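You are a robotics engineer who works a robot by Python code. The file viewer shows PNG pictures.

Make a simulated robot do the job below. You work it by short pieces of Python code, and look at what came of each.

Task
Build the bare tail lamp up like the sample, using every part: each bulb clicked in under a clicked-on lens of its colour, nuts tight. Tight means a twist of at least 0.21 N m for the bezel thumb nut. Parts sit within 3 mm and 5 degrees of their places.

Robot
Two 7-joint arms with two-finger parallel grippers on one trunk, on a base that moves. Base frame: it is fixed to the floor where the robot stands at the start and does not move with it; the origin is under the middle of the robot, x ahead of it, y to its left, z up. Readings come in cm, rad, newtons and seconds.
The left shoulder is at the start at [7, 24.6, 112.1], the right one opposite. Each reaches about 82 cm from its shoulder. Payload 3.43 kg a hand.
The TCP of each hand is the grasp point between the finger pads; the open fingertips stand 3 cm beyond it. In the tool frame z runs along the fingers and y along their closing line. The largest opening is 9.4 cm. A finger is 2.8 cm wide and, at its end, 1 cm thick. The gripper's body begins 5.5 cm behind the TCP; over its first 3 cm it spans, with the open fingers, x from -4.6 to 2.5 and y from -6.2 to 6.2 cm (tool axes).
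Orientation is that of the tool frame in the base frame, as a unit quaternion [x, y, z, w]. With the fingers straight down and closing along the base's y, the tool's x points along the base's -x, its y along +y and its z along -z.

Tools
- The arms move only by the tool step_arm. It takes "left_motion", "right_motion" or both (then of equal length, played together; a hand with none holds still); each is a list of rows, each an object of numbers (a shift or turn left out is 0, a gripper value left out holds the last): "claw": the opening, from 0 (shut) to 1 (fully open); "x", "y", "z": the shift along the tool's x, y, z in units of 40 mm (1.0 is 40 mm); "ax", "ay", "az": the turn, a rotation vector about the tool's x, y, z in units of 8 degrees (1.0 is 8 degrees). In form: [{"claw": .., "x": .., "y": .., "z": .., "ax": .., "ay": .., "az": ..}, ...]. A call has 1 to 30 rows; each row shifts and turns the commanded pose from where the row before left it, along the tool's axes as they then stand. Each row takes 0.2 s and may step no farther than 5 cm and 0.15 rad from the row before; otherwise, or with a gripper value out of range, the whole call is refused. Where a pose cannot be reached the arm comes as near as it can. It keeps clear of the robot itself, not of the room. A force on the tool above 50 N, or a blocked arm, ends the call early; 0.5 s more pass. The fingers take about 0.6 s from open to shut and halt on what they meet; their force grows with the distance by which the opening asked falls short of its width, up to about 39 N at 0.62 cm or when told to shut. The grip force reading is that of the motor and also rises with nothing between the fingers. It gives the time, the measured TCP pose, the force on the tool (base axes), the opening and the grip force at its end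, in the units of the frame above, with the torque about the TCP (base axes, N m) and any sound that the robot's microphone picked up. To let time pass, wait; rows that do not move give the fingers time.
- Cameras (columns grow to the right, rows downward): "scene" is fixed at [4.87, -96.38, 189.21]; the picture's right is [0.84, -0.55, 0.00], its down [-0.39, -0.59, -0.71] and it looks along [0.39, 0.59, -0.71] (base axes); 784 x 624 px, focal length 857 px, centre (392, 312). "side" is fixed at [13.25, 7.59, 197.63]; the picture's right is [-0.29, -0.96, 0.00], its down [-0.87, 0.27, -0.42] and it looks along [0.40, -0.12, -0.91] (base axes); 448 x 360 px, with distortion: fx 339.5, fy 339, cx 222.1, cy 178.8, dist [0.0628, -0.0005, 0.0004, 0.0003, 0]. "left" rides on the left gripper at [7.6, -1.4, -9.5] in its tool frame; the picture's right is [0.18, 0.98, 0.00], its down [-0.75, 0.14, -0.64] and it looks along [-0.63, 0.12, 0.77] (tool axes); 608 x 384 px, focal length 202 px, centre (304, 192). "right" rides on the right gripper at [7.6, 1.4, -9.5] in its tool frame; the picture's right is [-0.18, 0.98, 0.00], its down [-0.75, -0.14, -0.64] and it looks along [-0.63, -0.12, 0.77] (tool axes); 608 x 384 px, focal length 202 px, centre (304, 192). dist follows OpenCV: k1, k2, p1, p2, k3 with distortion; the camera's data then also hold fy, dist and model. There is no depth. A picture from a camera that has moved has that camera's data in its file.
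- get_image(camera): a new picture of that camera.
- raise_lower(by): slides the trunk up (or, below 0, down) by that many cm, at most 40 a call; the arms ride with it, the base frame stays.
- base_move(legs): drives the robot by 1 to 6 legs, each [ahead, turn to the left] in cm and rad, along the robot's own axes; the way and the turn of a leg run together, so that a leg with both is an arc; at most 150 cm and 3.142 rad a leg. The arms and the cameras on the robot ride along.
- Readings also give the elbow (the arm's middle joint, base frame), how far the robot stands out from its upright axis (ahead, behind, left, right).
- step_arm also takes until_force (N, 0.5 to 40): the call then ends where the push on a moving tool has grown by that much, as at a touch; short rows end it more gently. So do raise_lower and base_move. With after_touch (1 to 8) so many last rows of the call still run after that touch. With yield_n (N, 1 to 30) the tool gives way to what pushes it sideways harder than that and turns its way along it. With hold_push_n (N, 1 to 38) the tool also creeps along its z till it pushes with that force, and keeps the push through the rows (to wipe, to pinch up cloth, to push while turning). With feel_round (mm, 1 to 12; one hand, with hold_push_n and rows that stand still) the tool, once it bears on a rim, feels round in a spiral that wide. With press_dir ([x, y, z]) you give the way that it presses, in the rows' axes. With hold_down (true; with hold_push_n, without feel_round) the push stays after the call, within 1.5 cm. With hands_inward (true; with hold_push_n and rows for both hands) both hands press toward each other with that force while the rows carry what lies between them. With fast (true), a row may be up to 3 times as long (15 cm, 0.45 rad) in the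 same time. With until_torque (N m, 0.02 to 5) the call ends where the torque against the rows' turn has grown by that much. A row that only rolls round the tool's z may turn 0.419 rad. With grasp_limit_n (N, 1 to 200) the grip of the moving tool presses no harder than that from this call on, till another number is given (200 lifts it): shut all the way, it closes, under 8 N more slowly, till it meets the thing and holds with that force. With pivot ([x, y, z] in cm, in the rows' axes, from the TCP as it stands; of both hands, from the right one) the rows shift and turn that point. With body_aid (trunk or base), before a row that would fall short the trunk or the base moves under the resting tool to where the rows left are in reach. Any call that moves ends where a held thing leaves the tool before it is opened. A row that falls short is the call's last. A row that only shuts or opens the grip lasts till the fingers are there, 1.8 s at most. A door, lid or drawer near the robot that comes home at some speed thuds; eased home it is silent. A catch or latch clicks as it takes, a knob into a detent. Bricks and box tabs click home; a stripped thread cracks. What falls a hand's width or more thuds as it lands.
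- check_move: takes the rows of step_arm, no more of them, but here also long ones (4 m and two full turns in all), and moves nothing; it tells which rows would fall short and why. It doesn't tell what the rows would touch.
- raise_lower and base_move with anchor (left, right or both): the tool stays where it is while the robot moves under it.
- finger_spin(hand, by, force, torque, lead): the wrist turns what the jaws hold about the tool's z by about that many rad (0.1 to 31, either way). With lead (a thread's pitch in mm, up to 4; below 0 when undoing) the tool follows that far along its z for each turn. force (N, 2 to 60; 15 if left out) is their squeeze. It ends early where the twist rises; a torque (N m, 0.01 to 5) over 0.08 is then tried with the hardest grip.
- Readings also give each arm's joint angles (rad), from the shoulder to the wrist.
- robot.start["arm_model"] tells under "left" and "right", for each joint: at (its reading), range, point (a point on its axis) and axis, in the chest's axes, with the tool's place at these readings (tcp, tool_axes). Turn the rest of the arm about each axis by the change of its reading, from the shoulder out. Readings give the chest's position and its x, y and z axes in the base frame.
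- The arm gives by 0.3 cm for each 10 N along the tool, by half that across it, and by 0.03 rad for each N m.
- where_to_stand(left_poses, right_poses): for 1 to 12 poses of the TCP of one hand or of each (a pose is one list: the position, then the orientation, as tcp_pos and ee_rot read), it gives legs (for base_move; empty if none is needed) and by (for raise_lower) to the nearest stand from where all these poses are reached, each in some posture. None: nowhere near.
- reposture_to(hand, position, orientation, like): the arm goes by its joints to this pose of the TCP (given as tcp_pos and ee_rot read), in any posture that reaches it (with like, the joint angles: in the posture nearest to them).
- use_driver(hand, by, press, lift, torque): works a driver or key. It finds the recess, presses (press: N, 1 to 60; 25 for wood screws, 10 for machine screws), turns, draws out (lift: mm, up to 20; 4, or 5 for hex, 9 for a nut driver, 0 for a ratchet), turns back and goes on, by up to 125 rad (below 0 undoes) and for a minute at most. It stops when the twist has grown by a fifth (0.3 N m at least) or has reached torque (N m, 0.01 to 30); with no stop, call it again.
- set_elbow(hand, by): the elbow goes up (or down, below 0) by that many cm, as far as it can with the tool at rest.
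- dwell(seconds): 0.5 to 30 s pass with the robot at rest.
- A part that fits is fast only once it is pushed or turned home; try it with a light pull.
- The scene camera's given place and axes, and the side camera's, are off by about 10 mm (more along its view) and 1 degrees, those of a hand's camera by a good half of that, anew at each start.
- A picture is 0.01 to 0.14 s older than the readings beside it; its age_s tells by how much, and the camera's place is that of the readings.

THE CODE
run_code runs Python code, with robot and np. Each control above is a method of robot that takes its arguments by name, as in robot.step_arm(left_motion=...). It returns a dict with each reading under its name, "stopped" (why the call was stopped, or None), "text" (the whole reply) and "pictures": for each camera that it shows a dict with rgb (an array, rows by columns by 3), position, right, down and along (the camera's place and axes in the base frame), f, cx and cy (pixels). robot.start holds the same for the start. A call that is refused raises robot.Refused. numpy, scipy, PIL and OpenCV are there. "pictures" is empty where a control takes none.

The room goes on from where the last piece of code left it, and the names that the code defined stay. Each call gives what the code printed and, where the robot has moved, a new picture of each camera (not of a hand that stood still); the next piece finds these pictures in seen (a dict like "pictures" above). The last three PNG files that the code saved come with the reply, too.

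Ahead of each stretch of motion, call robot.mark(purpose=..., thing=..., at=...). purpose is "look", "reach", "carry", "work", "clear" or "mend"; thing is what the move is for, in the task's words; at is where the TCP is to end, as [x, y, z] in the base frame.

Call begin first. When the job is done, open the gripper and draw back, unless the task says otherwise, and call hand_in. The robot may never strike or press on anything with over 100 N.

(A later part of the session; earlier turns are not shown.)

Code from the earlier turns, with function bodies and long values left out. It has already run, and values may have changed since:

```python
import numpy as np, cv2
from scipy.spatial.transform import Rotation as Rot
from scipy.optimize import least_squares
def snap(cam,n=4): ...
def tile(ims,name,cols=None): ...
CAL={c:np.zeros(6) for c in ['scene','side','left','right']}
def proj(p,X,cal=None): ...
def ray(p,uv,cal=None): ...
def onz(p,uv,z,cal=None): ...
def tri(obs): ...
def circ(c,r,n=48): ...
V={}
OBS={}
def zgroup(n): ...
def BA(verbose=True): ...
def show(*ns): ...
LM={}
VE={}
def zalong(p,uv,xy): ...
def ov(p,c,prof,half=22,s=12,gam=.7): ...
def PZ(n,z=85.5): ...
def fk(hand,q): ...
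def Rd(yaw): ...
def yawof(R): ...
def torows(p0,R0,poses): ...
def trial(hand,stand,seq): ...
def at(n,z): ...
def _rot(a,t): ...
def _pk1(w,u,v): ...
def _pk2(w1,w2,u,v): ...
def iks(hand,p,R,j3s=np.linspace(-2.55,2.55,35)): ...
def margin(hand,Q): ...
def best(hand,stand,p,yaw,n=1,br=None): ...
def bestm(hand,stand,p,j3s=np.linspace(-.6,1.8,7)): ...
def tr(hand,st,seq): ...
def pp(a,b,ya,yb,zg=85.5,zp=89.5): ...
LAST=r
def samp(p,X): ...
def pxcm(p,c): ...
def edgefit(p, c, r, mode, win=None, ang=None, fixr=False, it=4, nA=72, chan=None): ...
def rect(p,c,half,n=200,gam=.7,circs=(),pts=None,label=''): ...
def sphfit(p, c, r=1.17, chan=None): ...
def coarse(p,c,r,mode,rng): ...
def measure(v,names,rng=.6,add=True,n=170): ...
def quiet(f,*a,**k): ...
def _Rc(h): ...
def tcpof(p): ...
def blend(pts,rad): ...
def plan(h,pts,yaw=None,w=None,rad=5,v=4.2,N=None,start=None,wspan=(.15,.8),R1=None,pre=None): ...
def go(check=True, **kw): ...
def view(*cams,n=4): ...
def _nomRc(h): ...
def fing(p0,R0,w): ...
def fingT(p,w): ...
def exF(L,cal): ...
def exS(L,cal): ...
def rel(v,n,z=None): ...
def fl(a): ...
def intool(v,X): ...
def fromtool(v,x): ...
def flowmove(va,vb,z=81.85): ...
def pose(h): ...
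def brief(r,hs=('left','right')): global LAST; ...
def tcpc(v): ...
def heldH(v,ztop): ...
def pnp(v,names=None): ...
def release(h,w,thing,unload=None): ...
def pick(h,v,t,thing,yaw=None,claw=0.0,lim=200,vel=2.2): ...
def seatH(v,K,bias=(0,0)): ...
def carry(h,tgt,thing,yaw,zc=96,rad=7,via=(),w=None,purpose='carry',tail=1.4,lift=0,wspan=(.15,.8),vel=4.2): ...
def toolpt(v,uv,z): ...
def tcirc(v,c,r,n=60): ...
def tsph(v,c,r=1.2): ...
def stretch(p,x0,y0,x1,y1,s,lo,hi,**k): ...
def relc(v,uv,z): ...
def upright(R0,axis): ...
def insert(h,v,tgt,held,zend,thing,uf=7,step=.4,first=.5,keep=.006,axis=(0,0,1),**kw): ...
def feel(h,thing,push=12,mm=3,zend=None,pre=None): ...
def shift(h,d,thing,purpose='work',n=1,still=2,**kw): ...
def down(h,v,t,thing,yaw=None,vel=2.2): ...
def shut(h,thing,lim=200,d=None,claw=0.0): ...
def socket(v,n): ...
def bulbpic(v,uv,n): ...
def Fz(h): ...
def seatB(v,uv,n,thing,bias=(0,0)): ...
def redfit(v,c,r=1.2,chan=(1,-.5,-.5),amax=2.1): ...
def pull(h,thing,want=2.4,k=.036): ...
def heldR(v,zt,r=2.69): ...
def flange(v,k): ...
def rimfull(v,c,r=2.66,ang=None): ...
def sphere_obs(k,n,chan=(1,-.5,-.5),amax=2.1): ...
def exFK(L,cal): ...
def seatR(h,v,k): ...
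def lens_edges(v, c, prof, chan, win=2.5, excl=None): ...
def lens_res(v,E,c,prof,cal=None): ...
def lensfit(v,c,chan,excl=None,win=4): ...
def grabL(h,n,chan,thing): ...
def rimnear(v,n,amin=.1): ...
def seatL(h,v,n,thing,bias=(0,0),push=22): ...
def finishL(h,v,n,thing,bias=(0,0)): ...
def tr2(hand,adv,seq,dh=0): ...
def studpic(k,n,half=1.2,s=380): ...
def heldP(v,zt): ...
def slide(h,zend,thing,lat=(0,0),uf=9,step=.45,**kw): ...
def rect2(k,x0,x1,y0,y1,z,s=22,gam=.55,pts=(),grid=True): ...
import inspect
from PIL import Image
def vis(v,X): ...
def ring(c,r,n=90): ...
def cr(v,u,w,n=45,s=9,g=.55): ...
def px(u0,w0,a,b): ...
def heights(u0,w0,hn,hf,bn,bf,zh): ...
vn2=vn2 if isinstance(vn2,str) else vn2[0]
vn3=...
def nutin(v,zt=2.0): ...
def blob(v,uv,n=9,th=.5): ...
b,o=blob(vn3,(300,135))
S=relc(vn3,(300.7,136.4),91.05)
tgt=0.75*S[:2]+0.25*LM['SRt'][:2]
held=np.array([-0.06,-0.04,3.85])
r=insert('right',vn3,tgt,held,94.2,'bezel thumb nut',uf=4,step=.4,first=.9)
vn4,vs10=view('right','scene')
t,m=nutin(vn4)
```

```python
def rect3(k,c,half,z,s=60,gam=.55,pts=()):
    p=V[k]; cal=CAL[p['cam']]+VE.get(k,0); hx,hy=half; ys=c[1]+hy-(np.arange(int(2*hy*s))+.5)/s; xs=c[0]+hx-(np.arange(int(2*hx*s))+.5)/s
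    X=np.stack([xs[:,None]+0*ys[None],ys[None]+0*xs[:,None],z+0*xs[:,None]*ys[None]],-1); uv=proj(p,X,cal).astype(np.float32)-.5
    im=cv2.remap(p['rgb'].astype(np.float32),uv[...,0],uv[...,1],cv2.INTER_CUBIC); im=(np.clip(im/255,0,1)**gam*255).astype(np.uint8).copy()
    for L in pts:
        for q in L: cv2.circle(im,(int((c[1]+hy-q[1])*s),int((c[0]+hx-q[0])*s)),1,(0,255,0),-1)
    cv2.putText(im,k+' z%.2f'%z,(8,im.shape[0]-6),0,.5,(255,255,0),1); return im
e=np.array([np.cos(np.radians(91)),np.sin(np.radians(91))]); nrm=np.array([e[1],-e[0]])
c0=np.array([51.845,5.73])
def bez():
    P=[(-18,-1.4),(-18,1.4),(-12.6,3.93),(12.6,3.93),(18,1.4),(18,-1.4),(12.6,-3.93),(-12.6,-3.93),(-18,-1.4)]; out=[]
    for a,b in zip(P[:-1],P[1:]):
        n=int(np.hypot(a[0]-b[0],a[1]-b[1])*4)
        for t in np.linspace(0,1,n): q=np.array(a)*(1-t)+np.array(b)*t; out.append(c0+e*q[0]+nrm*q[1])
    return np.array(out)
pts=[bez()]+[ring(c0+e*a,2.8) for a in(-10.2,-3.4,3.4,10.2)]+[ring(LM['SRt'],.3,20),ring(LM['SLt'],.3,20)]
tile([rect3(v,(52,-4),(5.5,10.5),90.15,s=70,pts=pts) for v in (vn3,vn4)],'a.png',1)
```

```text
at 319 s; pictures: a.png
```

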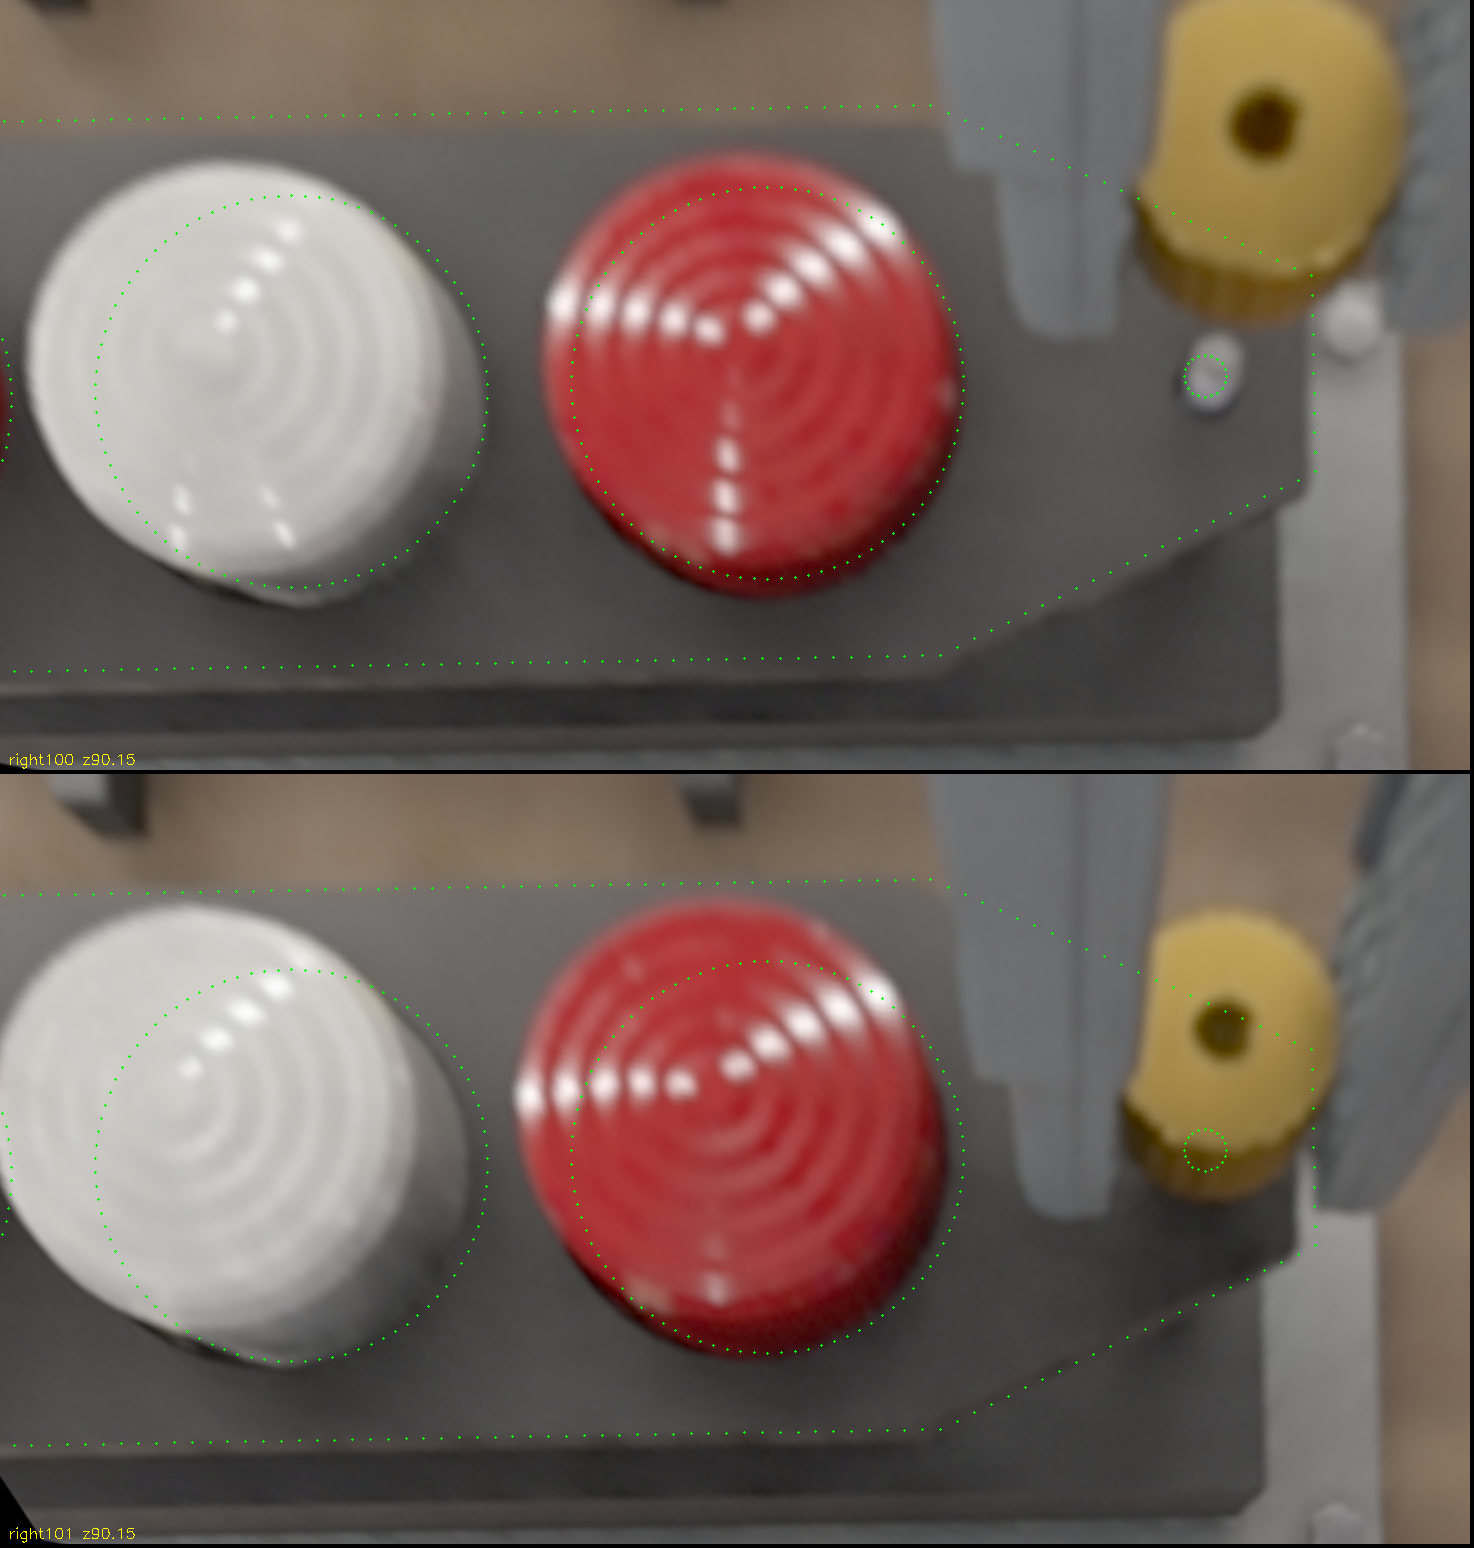

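```python
print(LAST['text'])
print(robot.start['arm_model']['right'].keys() if isinstance(robot.start['arm_model']['right'],dict) else type(robot.start['arm_model']['right']))
print(tcpc(vn4))
```

```text
t: 318.8
left_tcp_pos: [55.91, 46.28, 100.72]
left_ee_rot: [0.7, 0.714, -0.002, 0.002]
left_force: [0.2, 0.5, 0.4]
left_moment: [0.0, 0.0, 0.05]
left_grip_width: 9.35
left_grip_force: 0.1
left_joint angles: [2.691, 1.518, 0.642, 1.97, -0.705, -2.14, -0.452]
left_elbow: [23.94, 55.0, 114.05]
right_tcp_pos: [51.93, -10.77, 94.5]
right_ee_rot: [0.0, 1.0, 0.003, 0.001]
right_force: [1.7, 2.5, 1.6]
right_moment: [-0.02, 0.0, 0.0]
right_grip_width: 2.54
right_grip_force: 23.0
right_joint angles: [1.892, 0.969, 1.311, 2.416, -0.92, -1.726, 2.026]
right_elbow: [46.44, -43.75, 117.28]
right joints allow a turn about the tool's z of: [2.269, -5.76]
trunk travel left (down, up): [-70.3, 13.7]
robot x, y, heading: [17.58, 1.08, 0.08]
stands out: [48.0, 27.2, 60.0, 53.7]
chest position: [17.66, 0.95, 112.16]
chest axes: [[0.9969, 0.0791, -0.0003], [-0.0791, 0.9969, -0.0005], [0.0003, 0.0006, 1.0]]
stopped in row 8 (right hand): the force on the tool changed by as much as was asked; the commanded pose now lies on the row's line, as far along as the tool got
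dict_keys(['at', 'range', 'point', 'axis', 'slides', 'tcp', 'tool_axes', 'dtab'])
(array([ 51.947, -10.591,  94.586]), array([[-1.   ,  0.   ,  0.003],
       [ 0.   ,  1.   ,  0.004],
       [-0.003,  0.004, -1.   ]]))
at 319 s; pictures: none, as the robot has not moved
```

```python
p,R=pose('right'); robot.mark(purpose='work',thing='bezel thumb nut',at=fl(p))
rows=[{'az':1.0}]*12
r=robot.step_arm(right_motion=rows,pivot=[-0.23,0.0,0.0],hold_push_n=4,until_torque=0.15)
brief(r,('right',)); print(r['text'].split('\n')[-2:])
vn5,vs11=view('right','scene')
t,m=nutin(vn5); print(t, tcpc(vn5)[0], fromtool(vn5,t))
tile([cr(vn5,300,160,n=60,s=7,g=.6),rect3(vn5,(52,-9),(6,6),90.15,s=70,pts=pts)],'a.png',2)
```

```text
t 321.8 stopped: None {}
  right [ 52.07 -10.68  94.49] yaw -95.8 tilt [-0.004  0.011] F [-1.9, -0.3, 4.1] M [0.08, 0.13, 0.03] w 2.54 g 22.7 q [ 2.8  0.4  0.5  2.4 -0.6 -0.9  3. ] {}
['chest position: [17.57, 0.92, 112.19]', 'chest axes: [[0.9969, 0.0792, 0.0005], [-0.0792, 0.9969, 0.0], [-0.0005, -0.0001, 1.0]]']
right102 Nh d [-0.03 -0.21  0.  ] r 1.41 rms 0.26 n 0.72
[-0.26  -0.041  1.998] [ 52.103 -10.664  94.569] [ 52.026 -10.896  92.569]
at 322 s; pictures: scene, right, side, a.png
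```

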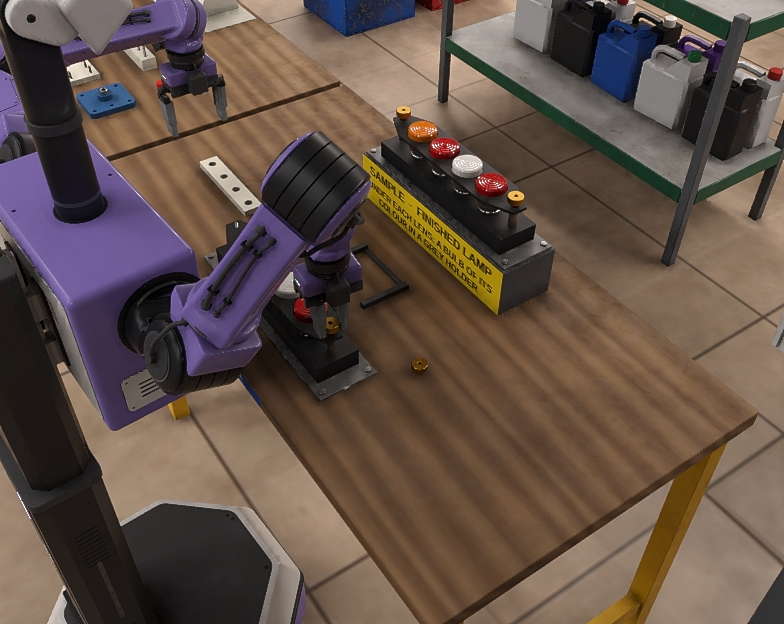

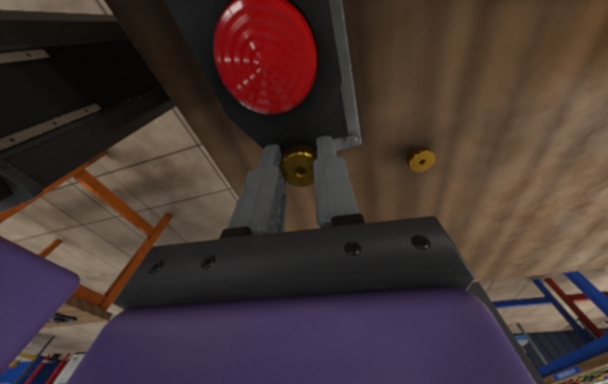

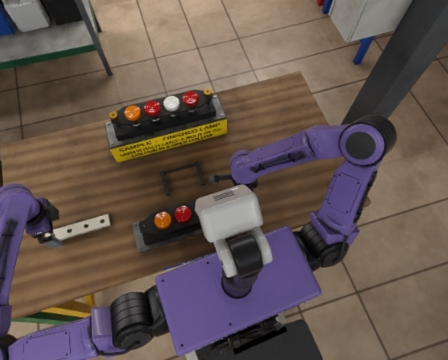

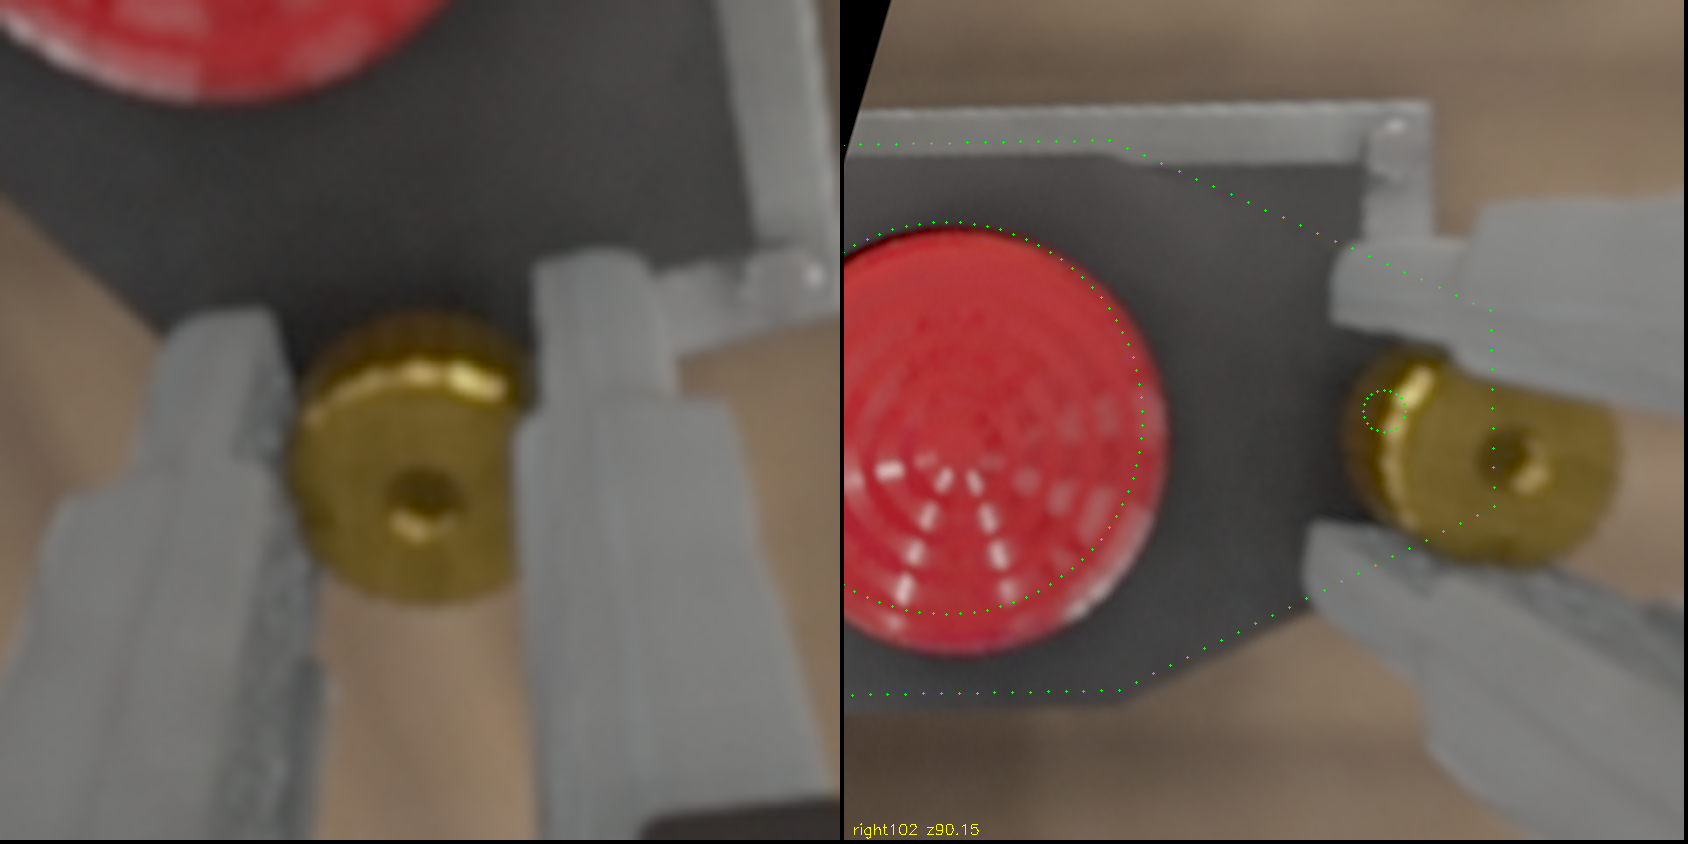

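```python
p,R=pose('right'); robot.mark(purpose='work',thing='bezel thumb nut',at=fl(p+R@np.array([-.16,0,0])))
R1=upright(R,(0,0,1)); rv=Rot.from_matrix(R.T@R1).as_rotvec()/np.radians(8); print(rv)
rows=[{'claw':3.7/9.4},{'x':-0.16/4,'y':-0.02/4,'z':-0.12/4,'az':-1.0,'ax':float(rv[0])*.7,'ay':float(rv[1])*.7}]+[{'az':-2.78}]*8
c=robot.check_move(right_motion=rows); print(c['text'][:300])
r=robot.step_arm(right_motion=rows); brief(r,('right',))
print(r["right joints allow a turn about the tool's z of"])
vn6,vs12=view('right','scene')
t,m=nutin(vn6,1.85); print(t, tcpc(vn6)[0], fromtool(vn6,t))
tile([cr(vn6,300,160,n=60,s=7,g=.6),rect3(vn6,(52,-9),(6,6),90.15,s=70,pts=pts)],'a.png',2)
```

```text
[-0.039 -0.073  0.   ]
every row is in reach
t 325.0 stopped: None {}
  right [ 52.07 -10.69  94.49] yaw 90.0 tilt [ 0.002 -0.002] F [0.1, 0.0, 0.0] M [0.02, 0.01, -0.05] w 3.72 g 0.0 q [ 2.2  0.9  1.   2.4 -0.9 -1.5  0.3] {}
[3.84, -4.189]
right103 Nh d [-0.06 -0.07  0.  ] r 1.41 rms 0.35 n 0.92
[0.016 0.031 1.85 ] [ 52.124 -10.691  94.502] [ 52.099 -10.713  92.652]
at 325 s; pictures: scene, right, side, a.png
```

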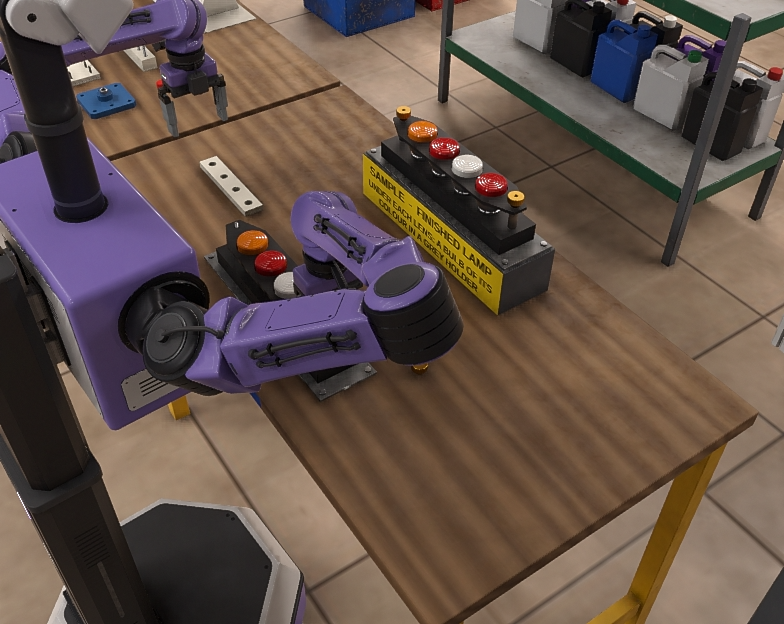

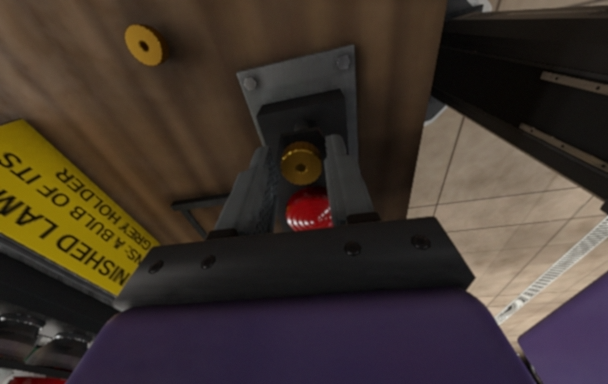

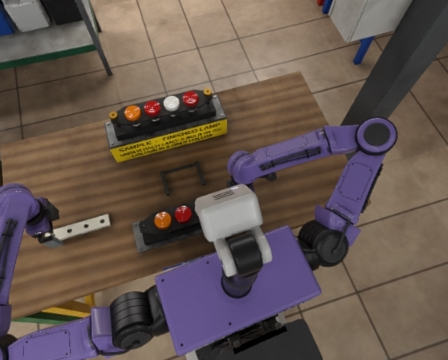

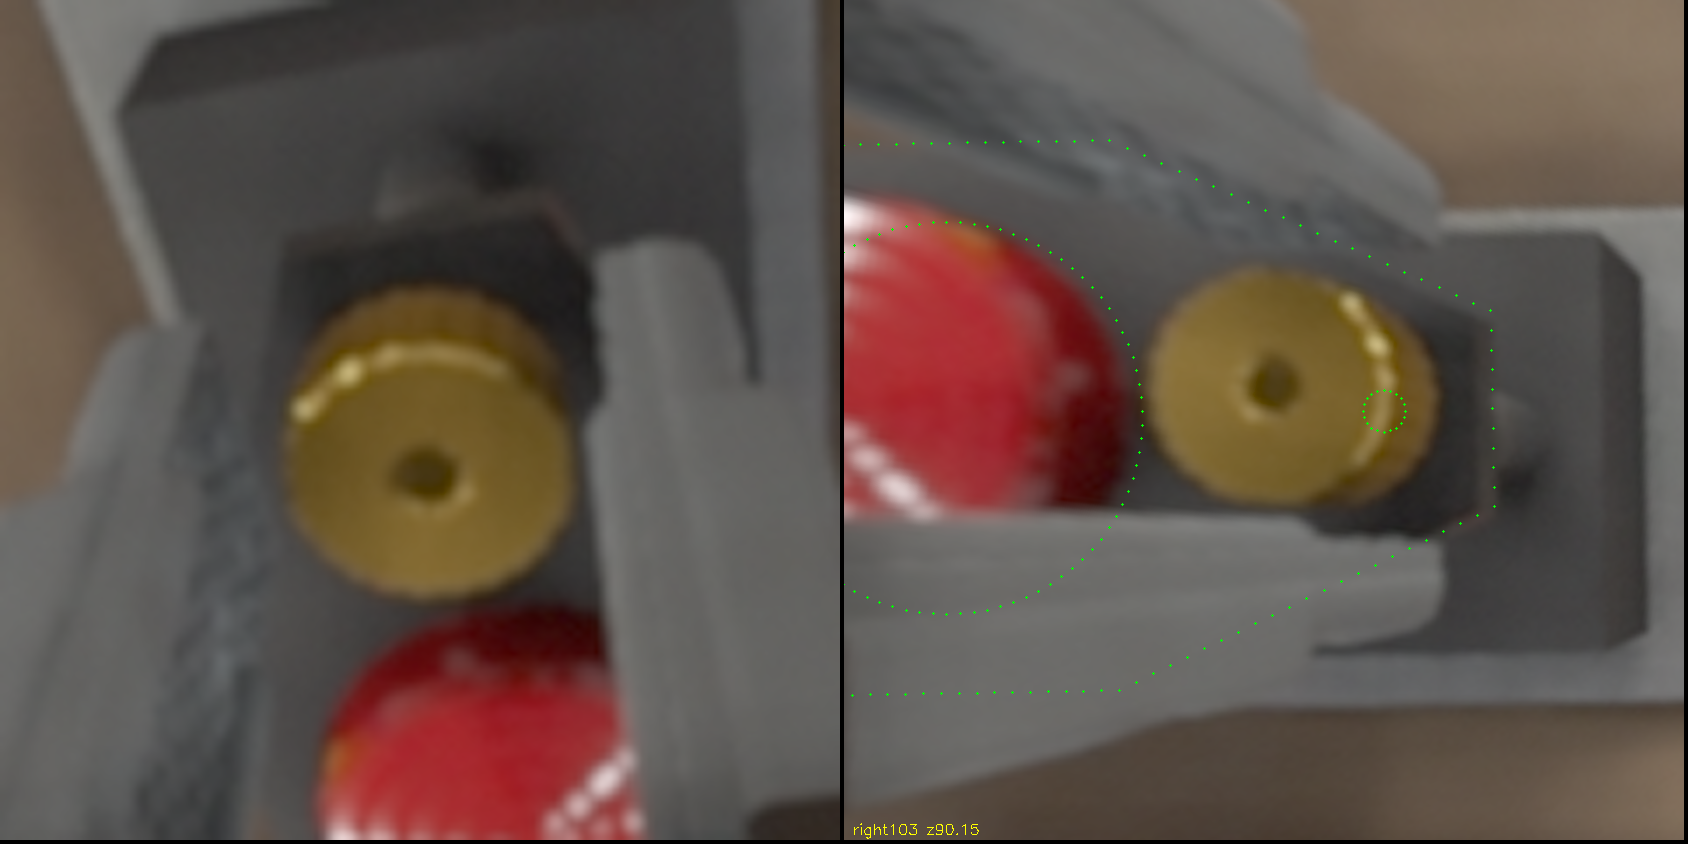

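```python
p,R=pose('right'); robot.mark(purpose='work',thing='bezel thumb nut',at=fl(p+[0,0,-.45]))
r=robot.finger_spin(hand='right',by=31,force=15,torque=0.3,lead=1.0); brief(r,('right',))
print('\n'.join(r['text'].split('\n')[-5:]))
vn7,vs13=view('right','scene')
t,m=nutin(vn7,1.85); print(t, tcpc(vn7)[0], fromtool(vn7,t))
tile([cr(vn7,300,160,n=60,s=7,g=.6),rect3(vn7,(52,-9),(6,6),90.15,s=70,pts=pts)],'a.png',2)
```

```text
t 384.7 stopped: None {'fingers rolled': 10.437, 'strokes': 10}
  right [ 52.01 -10.73  94.01] yaw -132.8 tilt [-0.001  0.01 ] F [0.5, 0.0, -0.2] M [0.0, -0.01, 0.02] w 4.08 g 0.0 q [ 3.  -0.1  0.4  2.4  0.2 -0.6  2.9] {'right_mean force': [0.51, -0.06, 0.21]}
stands out: [48.0, 27.2, 59.9, 30.9]
chest position: [17.74, 0.9, 112.27]
chest axes: [[0.9969, 0.079, -0.0001], [-0.079, 0.9969, 0.0], [0.0001, 0.0, 1.0]]
fingers rolled: 10.437
strokes: 10
right104 Nh d [-0.06 -0.13  0.  ] r 1.43 rms 0.48 n 1.00
[-0.184  0.015  1.849] [ 52.106 -10.721  94.052] [ 51.993 -10.848  92.202]
at 385 s; pictures: scene, right, side, a.png
```

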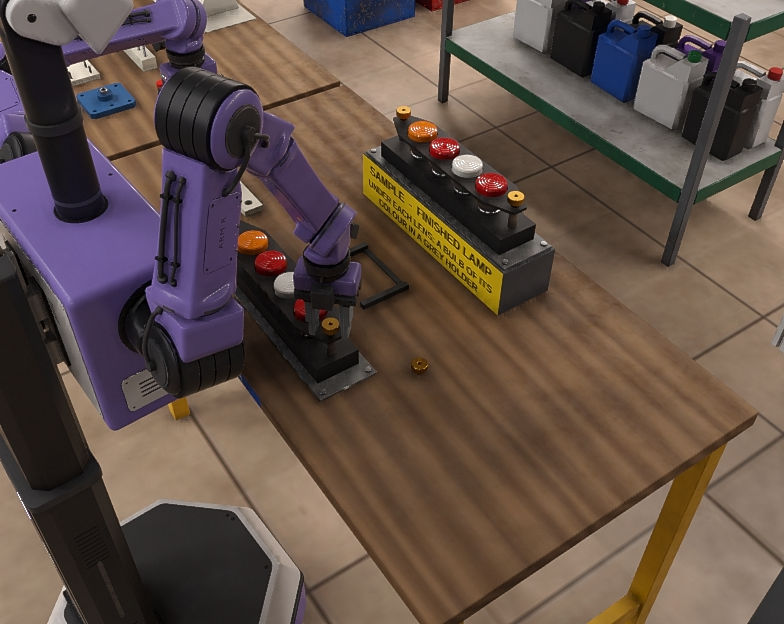

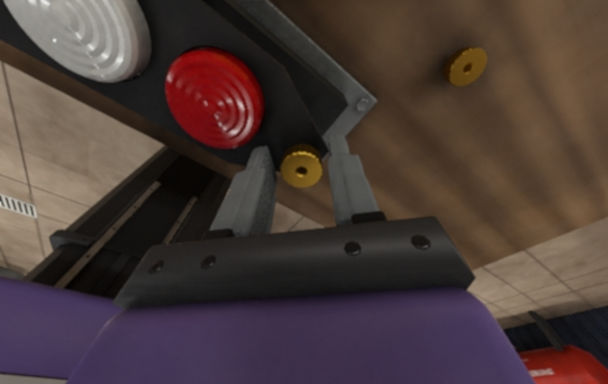

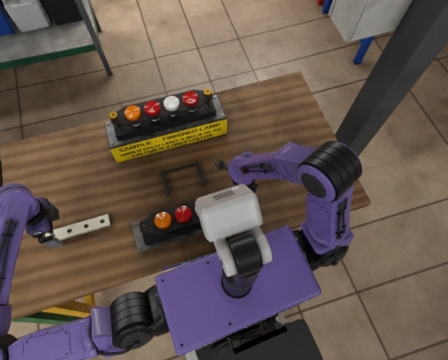

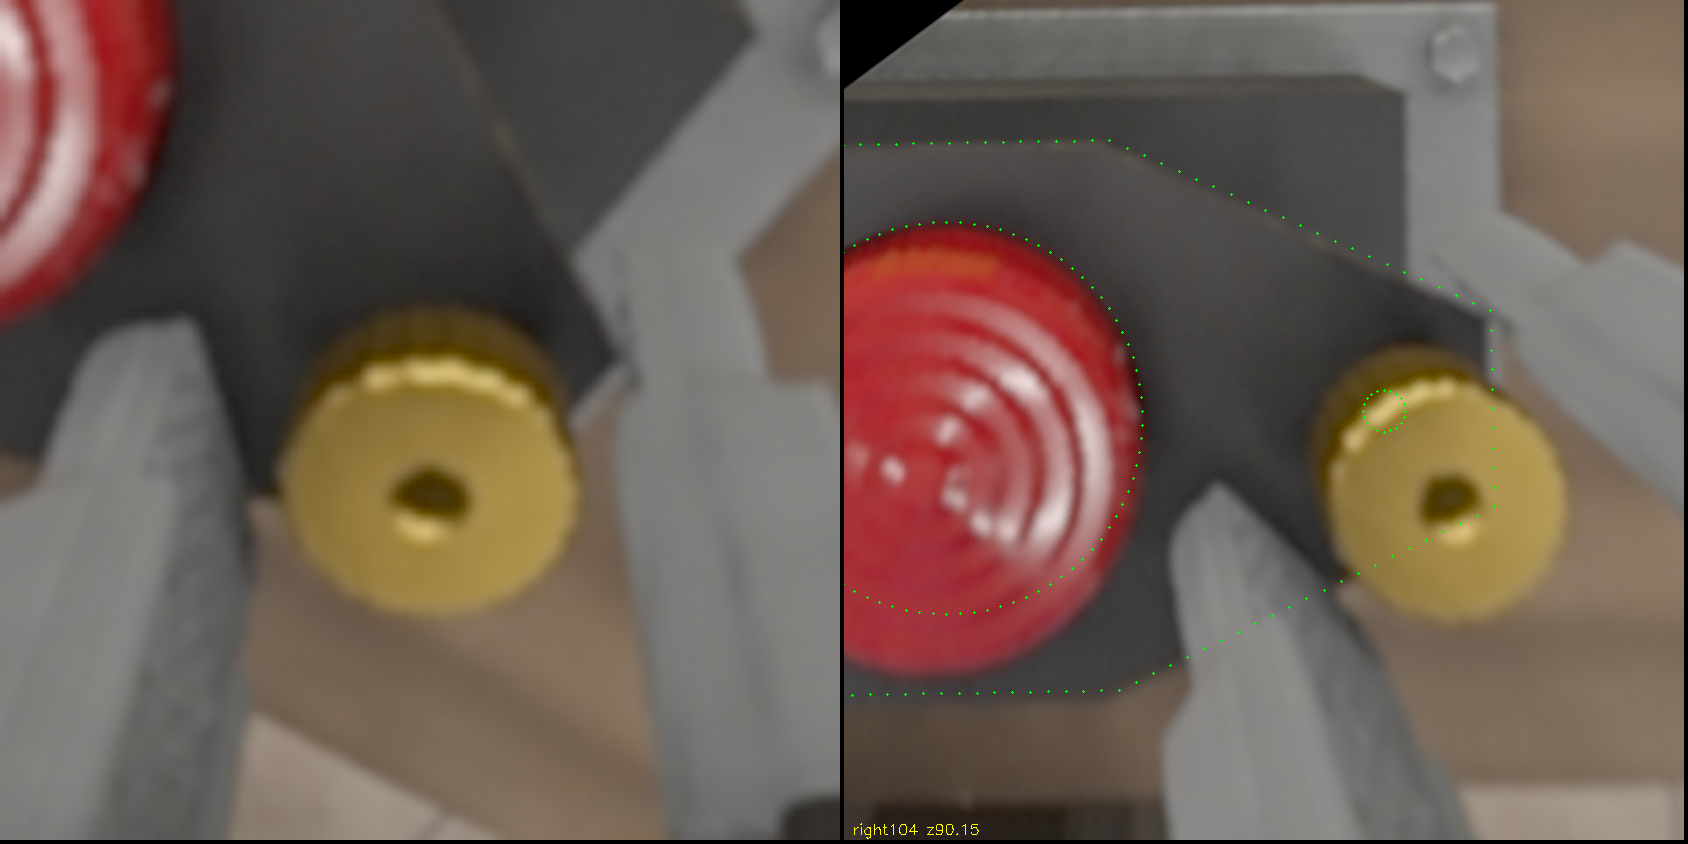

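```python
print(r['text']); print({k:v for k,v in r.items() if k not in('text','pictures') and not k.startswith('left')})
tile([cr(vs13,325,332,n=30,s=14),cr(vs13,512,207,n=30,s=14)],'a.png',2)
```

```text
t: 384.7
left_tcp_pos: [56.0, 46.08, 100.75]
left_ee_rot: [0.7, 0.714, -0.002, 0.003]
left_force: [-0.5, 0.5, 0.4]
left_mean force: [-0.41, 0.15, 0.0]
left_moment: [0.0, 0.0, -0.02]
left_grip_width: 9.35
left_grip_force: 0.0
left_joint angles: [2.691, 1.518, 0.642, 1.97, -0.707, -2.14, -0.452]
left_elbow: [23.94, 55.0, 114.05]
right_tcp_pos: [51.91, -10.74, 93.97]
right_ee_rot: [0.916, 0.401, 0.001, -0.005]
right_force: [0.5, 0.0, -0.2]
right_mean force: [0.51, -0.06, 0.21]
right_moment: [0.0, -0.01, 0.02]
right_grip_width: 4.08
right_grip_force: 0.0
right_joint angles: [2.962, -0.059, 0.363, 2.41, 0.159, -0.623, 2.925]
right_elbow: [34.44, -19.82, 140.03]
trunk travel left (down, up): [-70.3, 13.7]
robot x, y, heading: [17.57, 1.08, 0.08]
stands out: [48.0, 27.2, 59.9, 30.9]
chest position: [17.74, 0.9, 112.27]
chest axes: [[0.9969, 0.079, -0.0001], [-0.079, 0.9969, 0.0], [0.0001, 0.0, 1.0]]
fingers rolled: 10.437
strokes: 10
{'stopped': None, 't': 384.7, 'right_tcp_pos': [51.91, -10.74, 93.97], 'right_ee_rot': [0.916, 0.401, 0.001, -0.005], 'right_force': [0.5, 0.0, -0.2], 'right_mean force': [0.51, -0.06, 0.21], 'right_moment': [0.0, -0.01, 0.02], 'right_grip_width': 4.08, 'right_grip_force': 0.0, 'right_joint angles': [2.962, -0.059, 0.363, 2.41, 0.159, -0.623, 2.925], 'right_elbow': [34.44, -19.82, 140.03], 'trunk travel left (down, up)': [-70.3, 13.7], 'robot x, y, heading': [17.57, 1.08, 0.08], 'stands out': [48.0, 27.2, 59.9, 30.9], 'chest position': [17.74, 0.9, 112.27], 'chest axes': [[0.9969, 0.079, -0.0001], [-0.079, 0.9969, 0.0], [0.0001, 0.0, 1.0]], 'fingers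 rolled': 10.437, 'strokes': 10}
at 385 s; pictures: a.png
```

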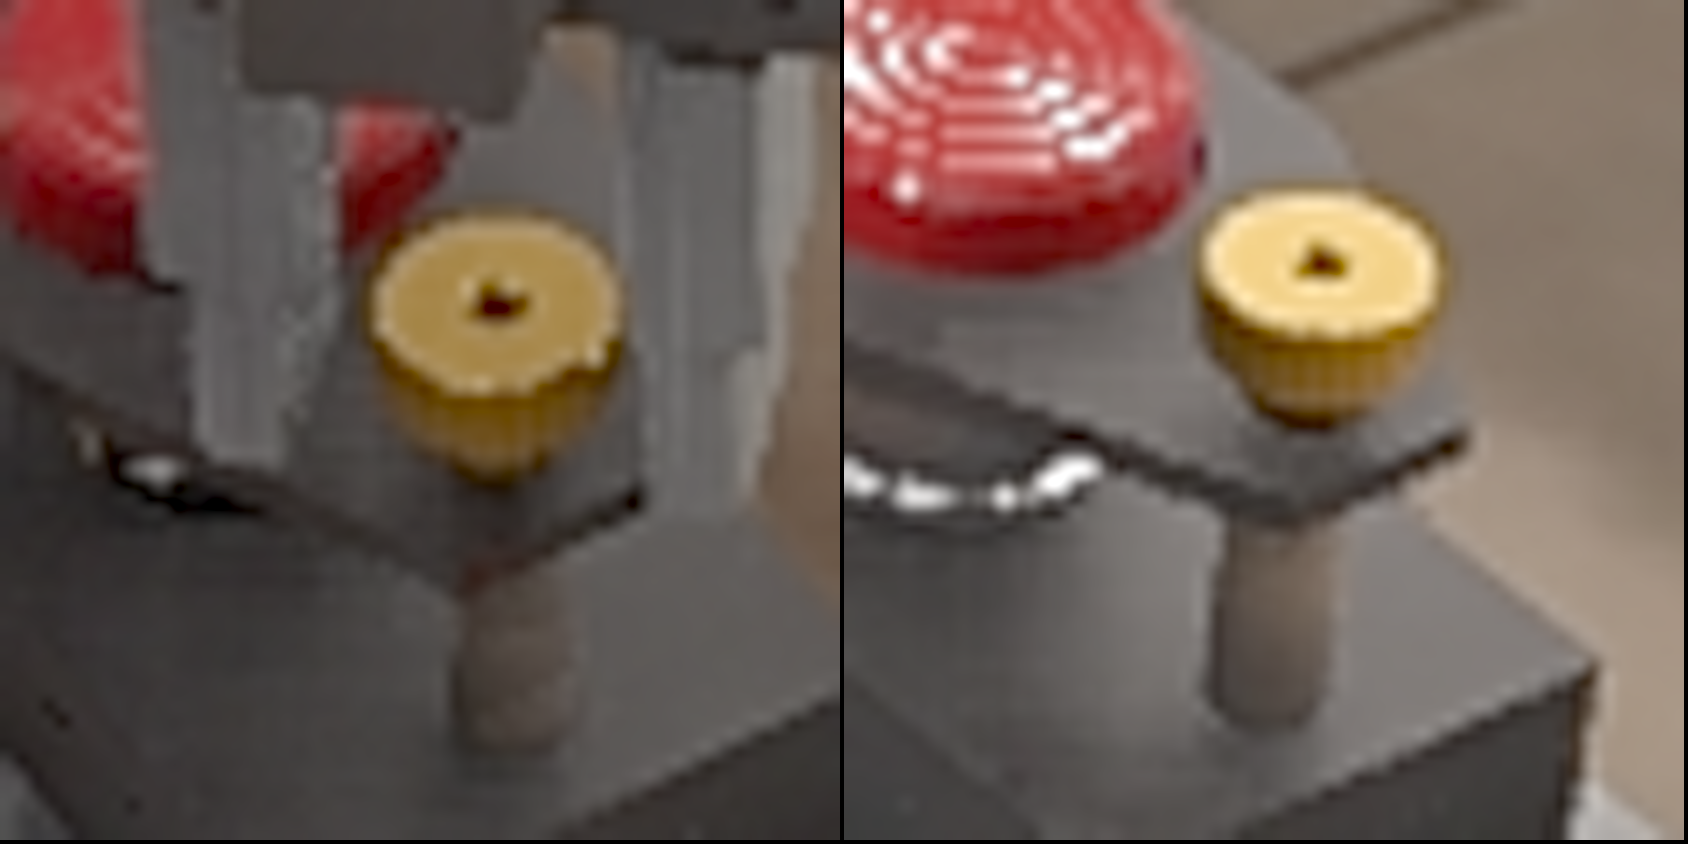

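```python
p=V[vs13]; cal=CAL['scene']
def hz(uv,xy):
    f=least_squares(lambda z:proj(p,np.r_[xy,z],cal)-uv,[92.]); return f.x[0].round(2),f.fun.round(2)
def topc(v,c,r=1.36):
    # centroid of the bright top face
    im=V[v]['rgb'].astype(float); u,w=int(c[0]),int(c[1]); s=8
    sub=cv2.resize(im[w-14:w+14,u-14:u+14],None,fx=s,fy=s,interpolation=cv2.INTER_CUBIC); g=sub[...,0]*.5+sub[...,1]*.5
    th=np.percentile(g[(14-3)*s:(14+3)*s,(14-6)*s:(14+6)*s],70)*.72
    from scipy.ndimage import label,binary_fill_holes
    m=binary_fill_holes((g>th)&(sub[...,0]>sub[...,2]*1.25)&(sub[...,1]>sub[...,0]*.5)); L,n=label(m); m=L==L[14*s,14*s]
    ys,xs=np.nonzero(m); return np.array([u-14+(xs.mean()+.5)/s,w-14+(ys.mean()+.5)/s]),np.ptp(xs)/s,np.ptp(ys)/s
a=topc(vs13,(330,323)); print(a,hz(a[0],LM['SRt'][:2]))
b=topc(vs13,(516,196)); print(b,hz(b[0],LM['sN1'][:2]))
for v in (vs11,):
    a=topc(v,(330,322)); print(a,hz(a[0],LM['SRt'][:2]))
# stud tip seen before the nut
print(proj(p,LM['SRt'],cal))
# relative to bezel end corners
def rel(top,bn,bf,zb):
    A=onz(p,np.array(bn),zb,cal); B=onz(p,np.array(bf),zb,cal); m=(A+B)/2; e=(B-A)/np.linalg.norm(B-A); n=np.array([-e[1],e[0],0]); c=m+n*1.55
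    return c.round(2),hz(top,c[:2])[0]-zb,hz(top,c[:2])[1]
print(rel(topc(vs13,(330,323))[0],px(322,335,456,474),px(322,335,592,412),90.15))
print(rel(b[0],px(505,212,489,410),px(505,212,598,361),100.25))
```

```text
(array([330.568, 323.738]), np.float64(17.125), np.float64(12.25)) (np.float64(92.38), array([ 0.1 , -0.01]))
(array([516.139, 195.851]), np.float64(16.0), np.float64(9.75)) (np.float64(102.31), array([-0.02, -0.  ]))
(array([330.352, 322.714]), np.float64(10.375), np.float64(12.625)) (np.float64(92.61), array([ 0.25, -0.01]))
[330.969 329.197]
(array([ 52.03, -10.6 ,  90.15]), np.float64(2.1699999999999875), array([-0.83,  0.05]))
(array([ 89.12, -10.04, 100.25]), np.float64(1.9699999999999989), array([-0.45, -0.06]))
at 385 s; pictures: none, as the robot has not moved
```

```python
def nutrel(v,ztop):
    p0,R0=tcpc(v); t,m=nutin(v,p0[2]-ztop); return t
def back(n,dz=0.0,w=3.6,d=(0,0),az=-3.0,opened=False):
    p,R=pose('right'); robot.mark(purpose='work',thing='bezel thumb nut',at=fl(p+[0,0,-dz]))
    rows=([] if opened else [{'claw':w/9.4}])
    if dz or any(d): rows+=[{'x':d[0]/4,'y':d[1]/4,'z':dz/4,'az':-1.0,'claw':w/9.4}]; az=(az*n+1.0)/n
    rows+=[{'az':az}]*n
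    return brief(robot.step_arm(right_motion=rows),('right',))
def fwd(n,d=(0,0),lim=12,ut=0.1,az=2.99):
    p,R=pose('right'); robot.mark(purpose='work',thing='bezel thumb nut',at=fl(p))
    rows=([{'x':float(d[0])/4,'y':float(d[1])/4}] if any(d) else [])+[{'claw':0.0}]+[{'az':az}]*n
    return brief(robot.step_arm(right_motion=rows,grasp_limit_n=lim,until_torque=ut),('right',))
r=back(15,dz=-0.25,az=-2.99,opened=True)
v=view('right'); v=v if isinstance(v,str) else v[0]
t=nutrel(v,92.38); print(t, tcpc(v)[0])
Image.fromarray(cr(v,300,160,n=60,s=7,g=.6)).save('a.png')
```

```text
t 388.5 stopped: None {}
  right [ 51.9  -10.68  94.45] yaw -133.7 tilt [-0.006  0.006] F [0.2, 0.6, -0.1] M [-0.01, -0.01, 0.01] w 3.59 g 0.1 q [ 2.   0.9  1.2  2.4 -0.9 -1.6 -2. ] {}
right105 Nh d [ 0.08 -0.15  0.  ] r 1.41 rms 0.40 n 1.00
[-0.097  0.132  2.047] [ 52.016 -10.69   94.428]
at 389 s; pictures: scene, right, side, a.png
```

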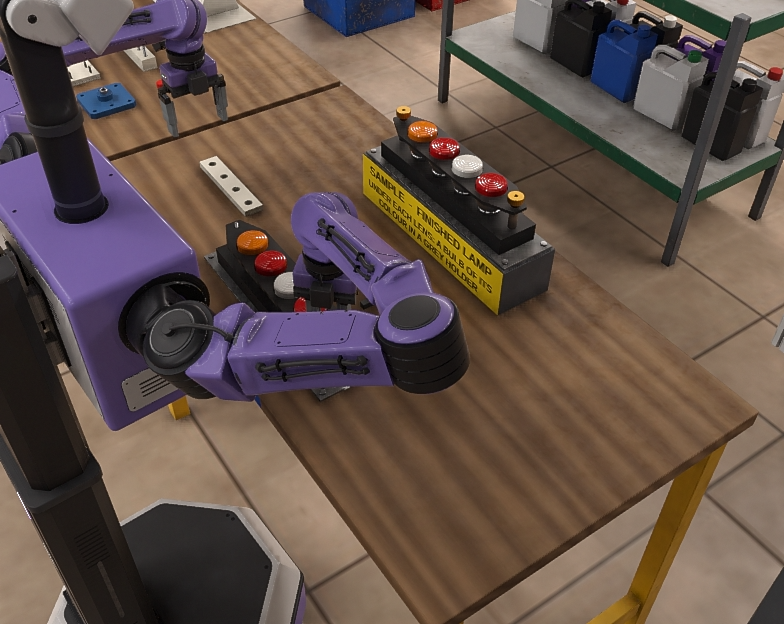

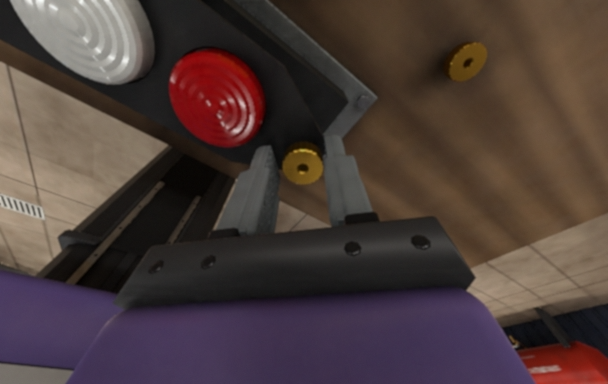

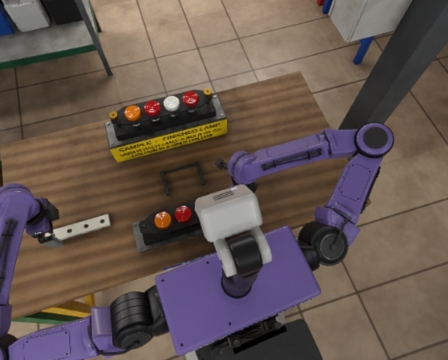

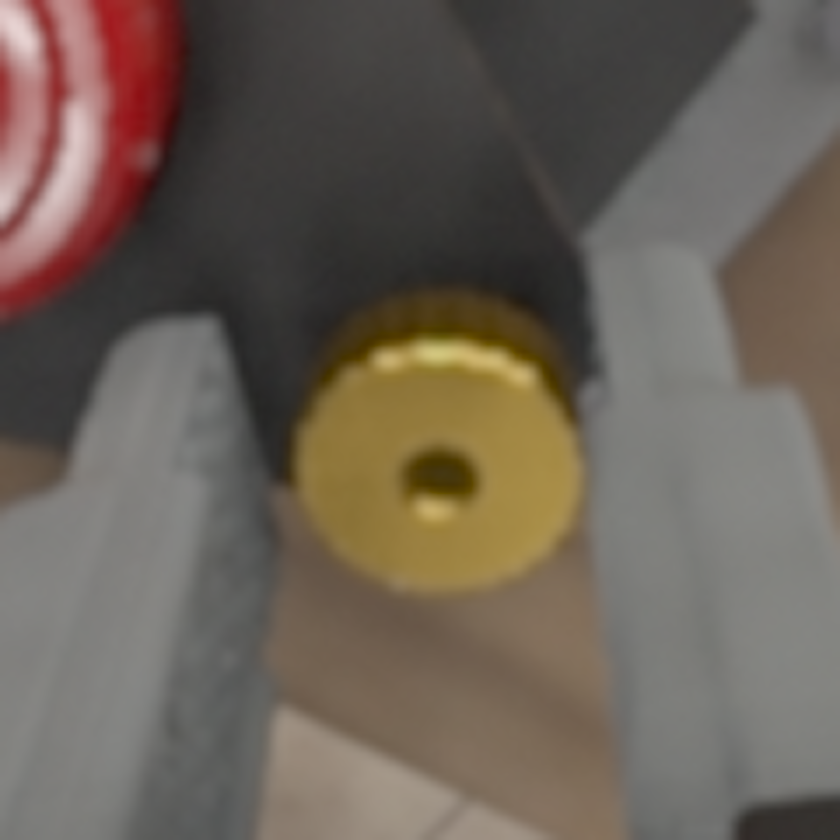

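```python
r=fwd(10,d=(-0.04,0.15))
v,vs14=view('right','scene')
t=nutrel(v,92.31); print(t, tcpc(v)[0])
Image.fromarray(cr(v,300,160,n=60,s=7,g=.6)).save('a.png')
```

```text
t 392.1 stopped: None {}
  right [ 52.14 -10.76  94.23] yaw -13.1 tilt [-0.004  0.005] F [1.5, -1.5, 0.2] M [0.02, -0.01, 0.04] w 2.55 g 10.9 q [ 2.7  0.4  0.5  2.4 -0.6 -0.9  1.6] {}
right106 Nh d [-0.06  0.05  0.  ] r 1.38 rms 0.42 n 0.79
[0.019 0.005 1.898] [ 52.13  -10.81   94.208]
at 392 s; pictures: scene, right, side, a.png
```

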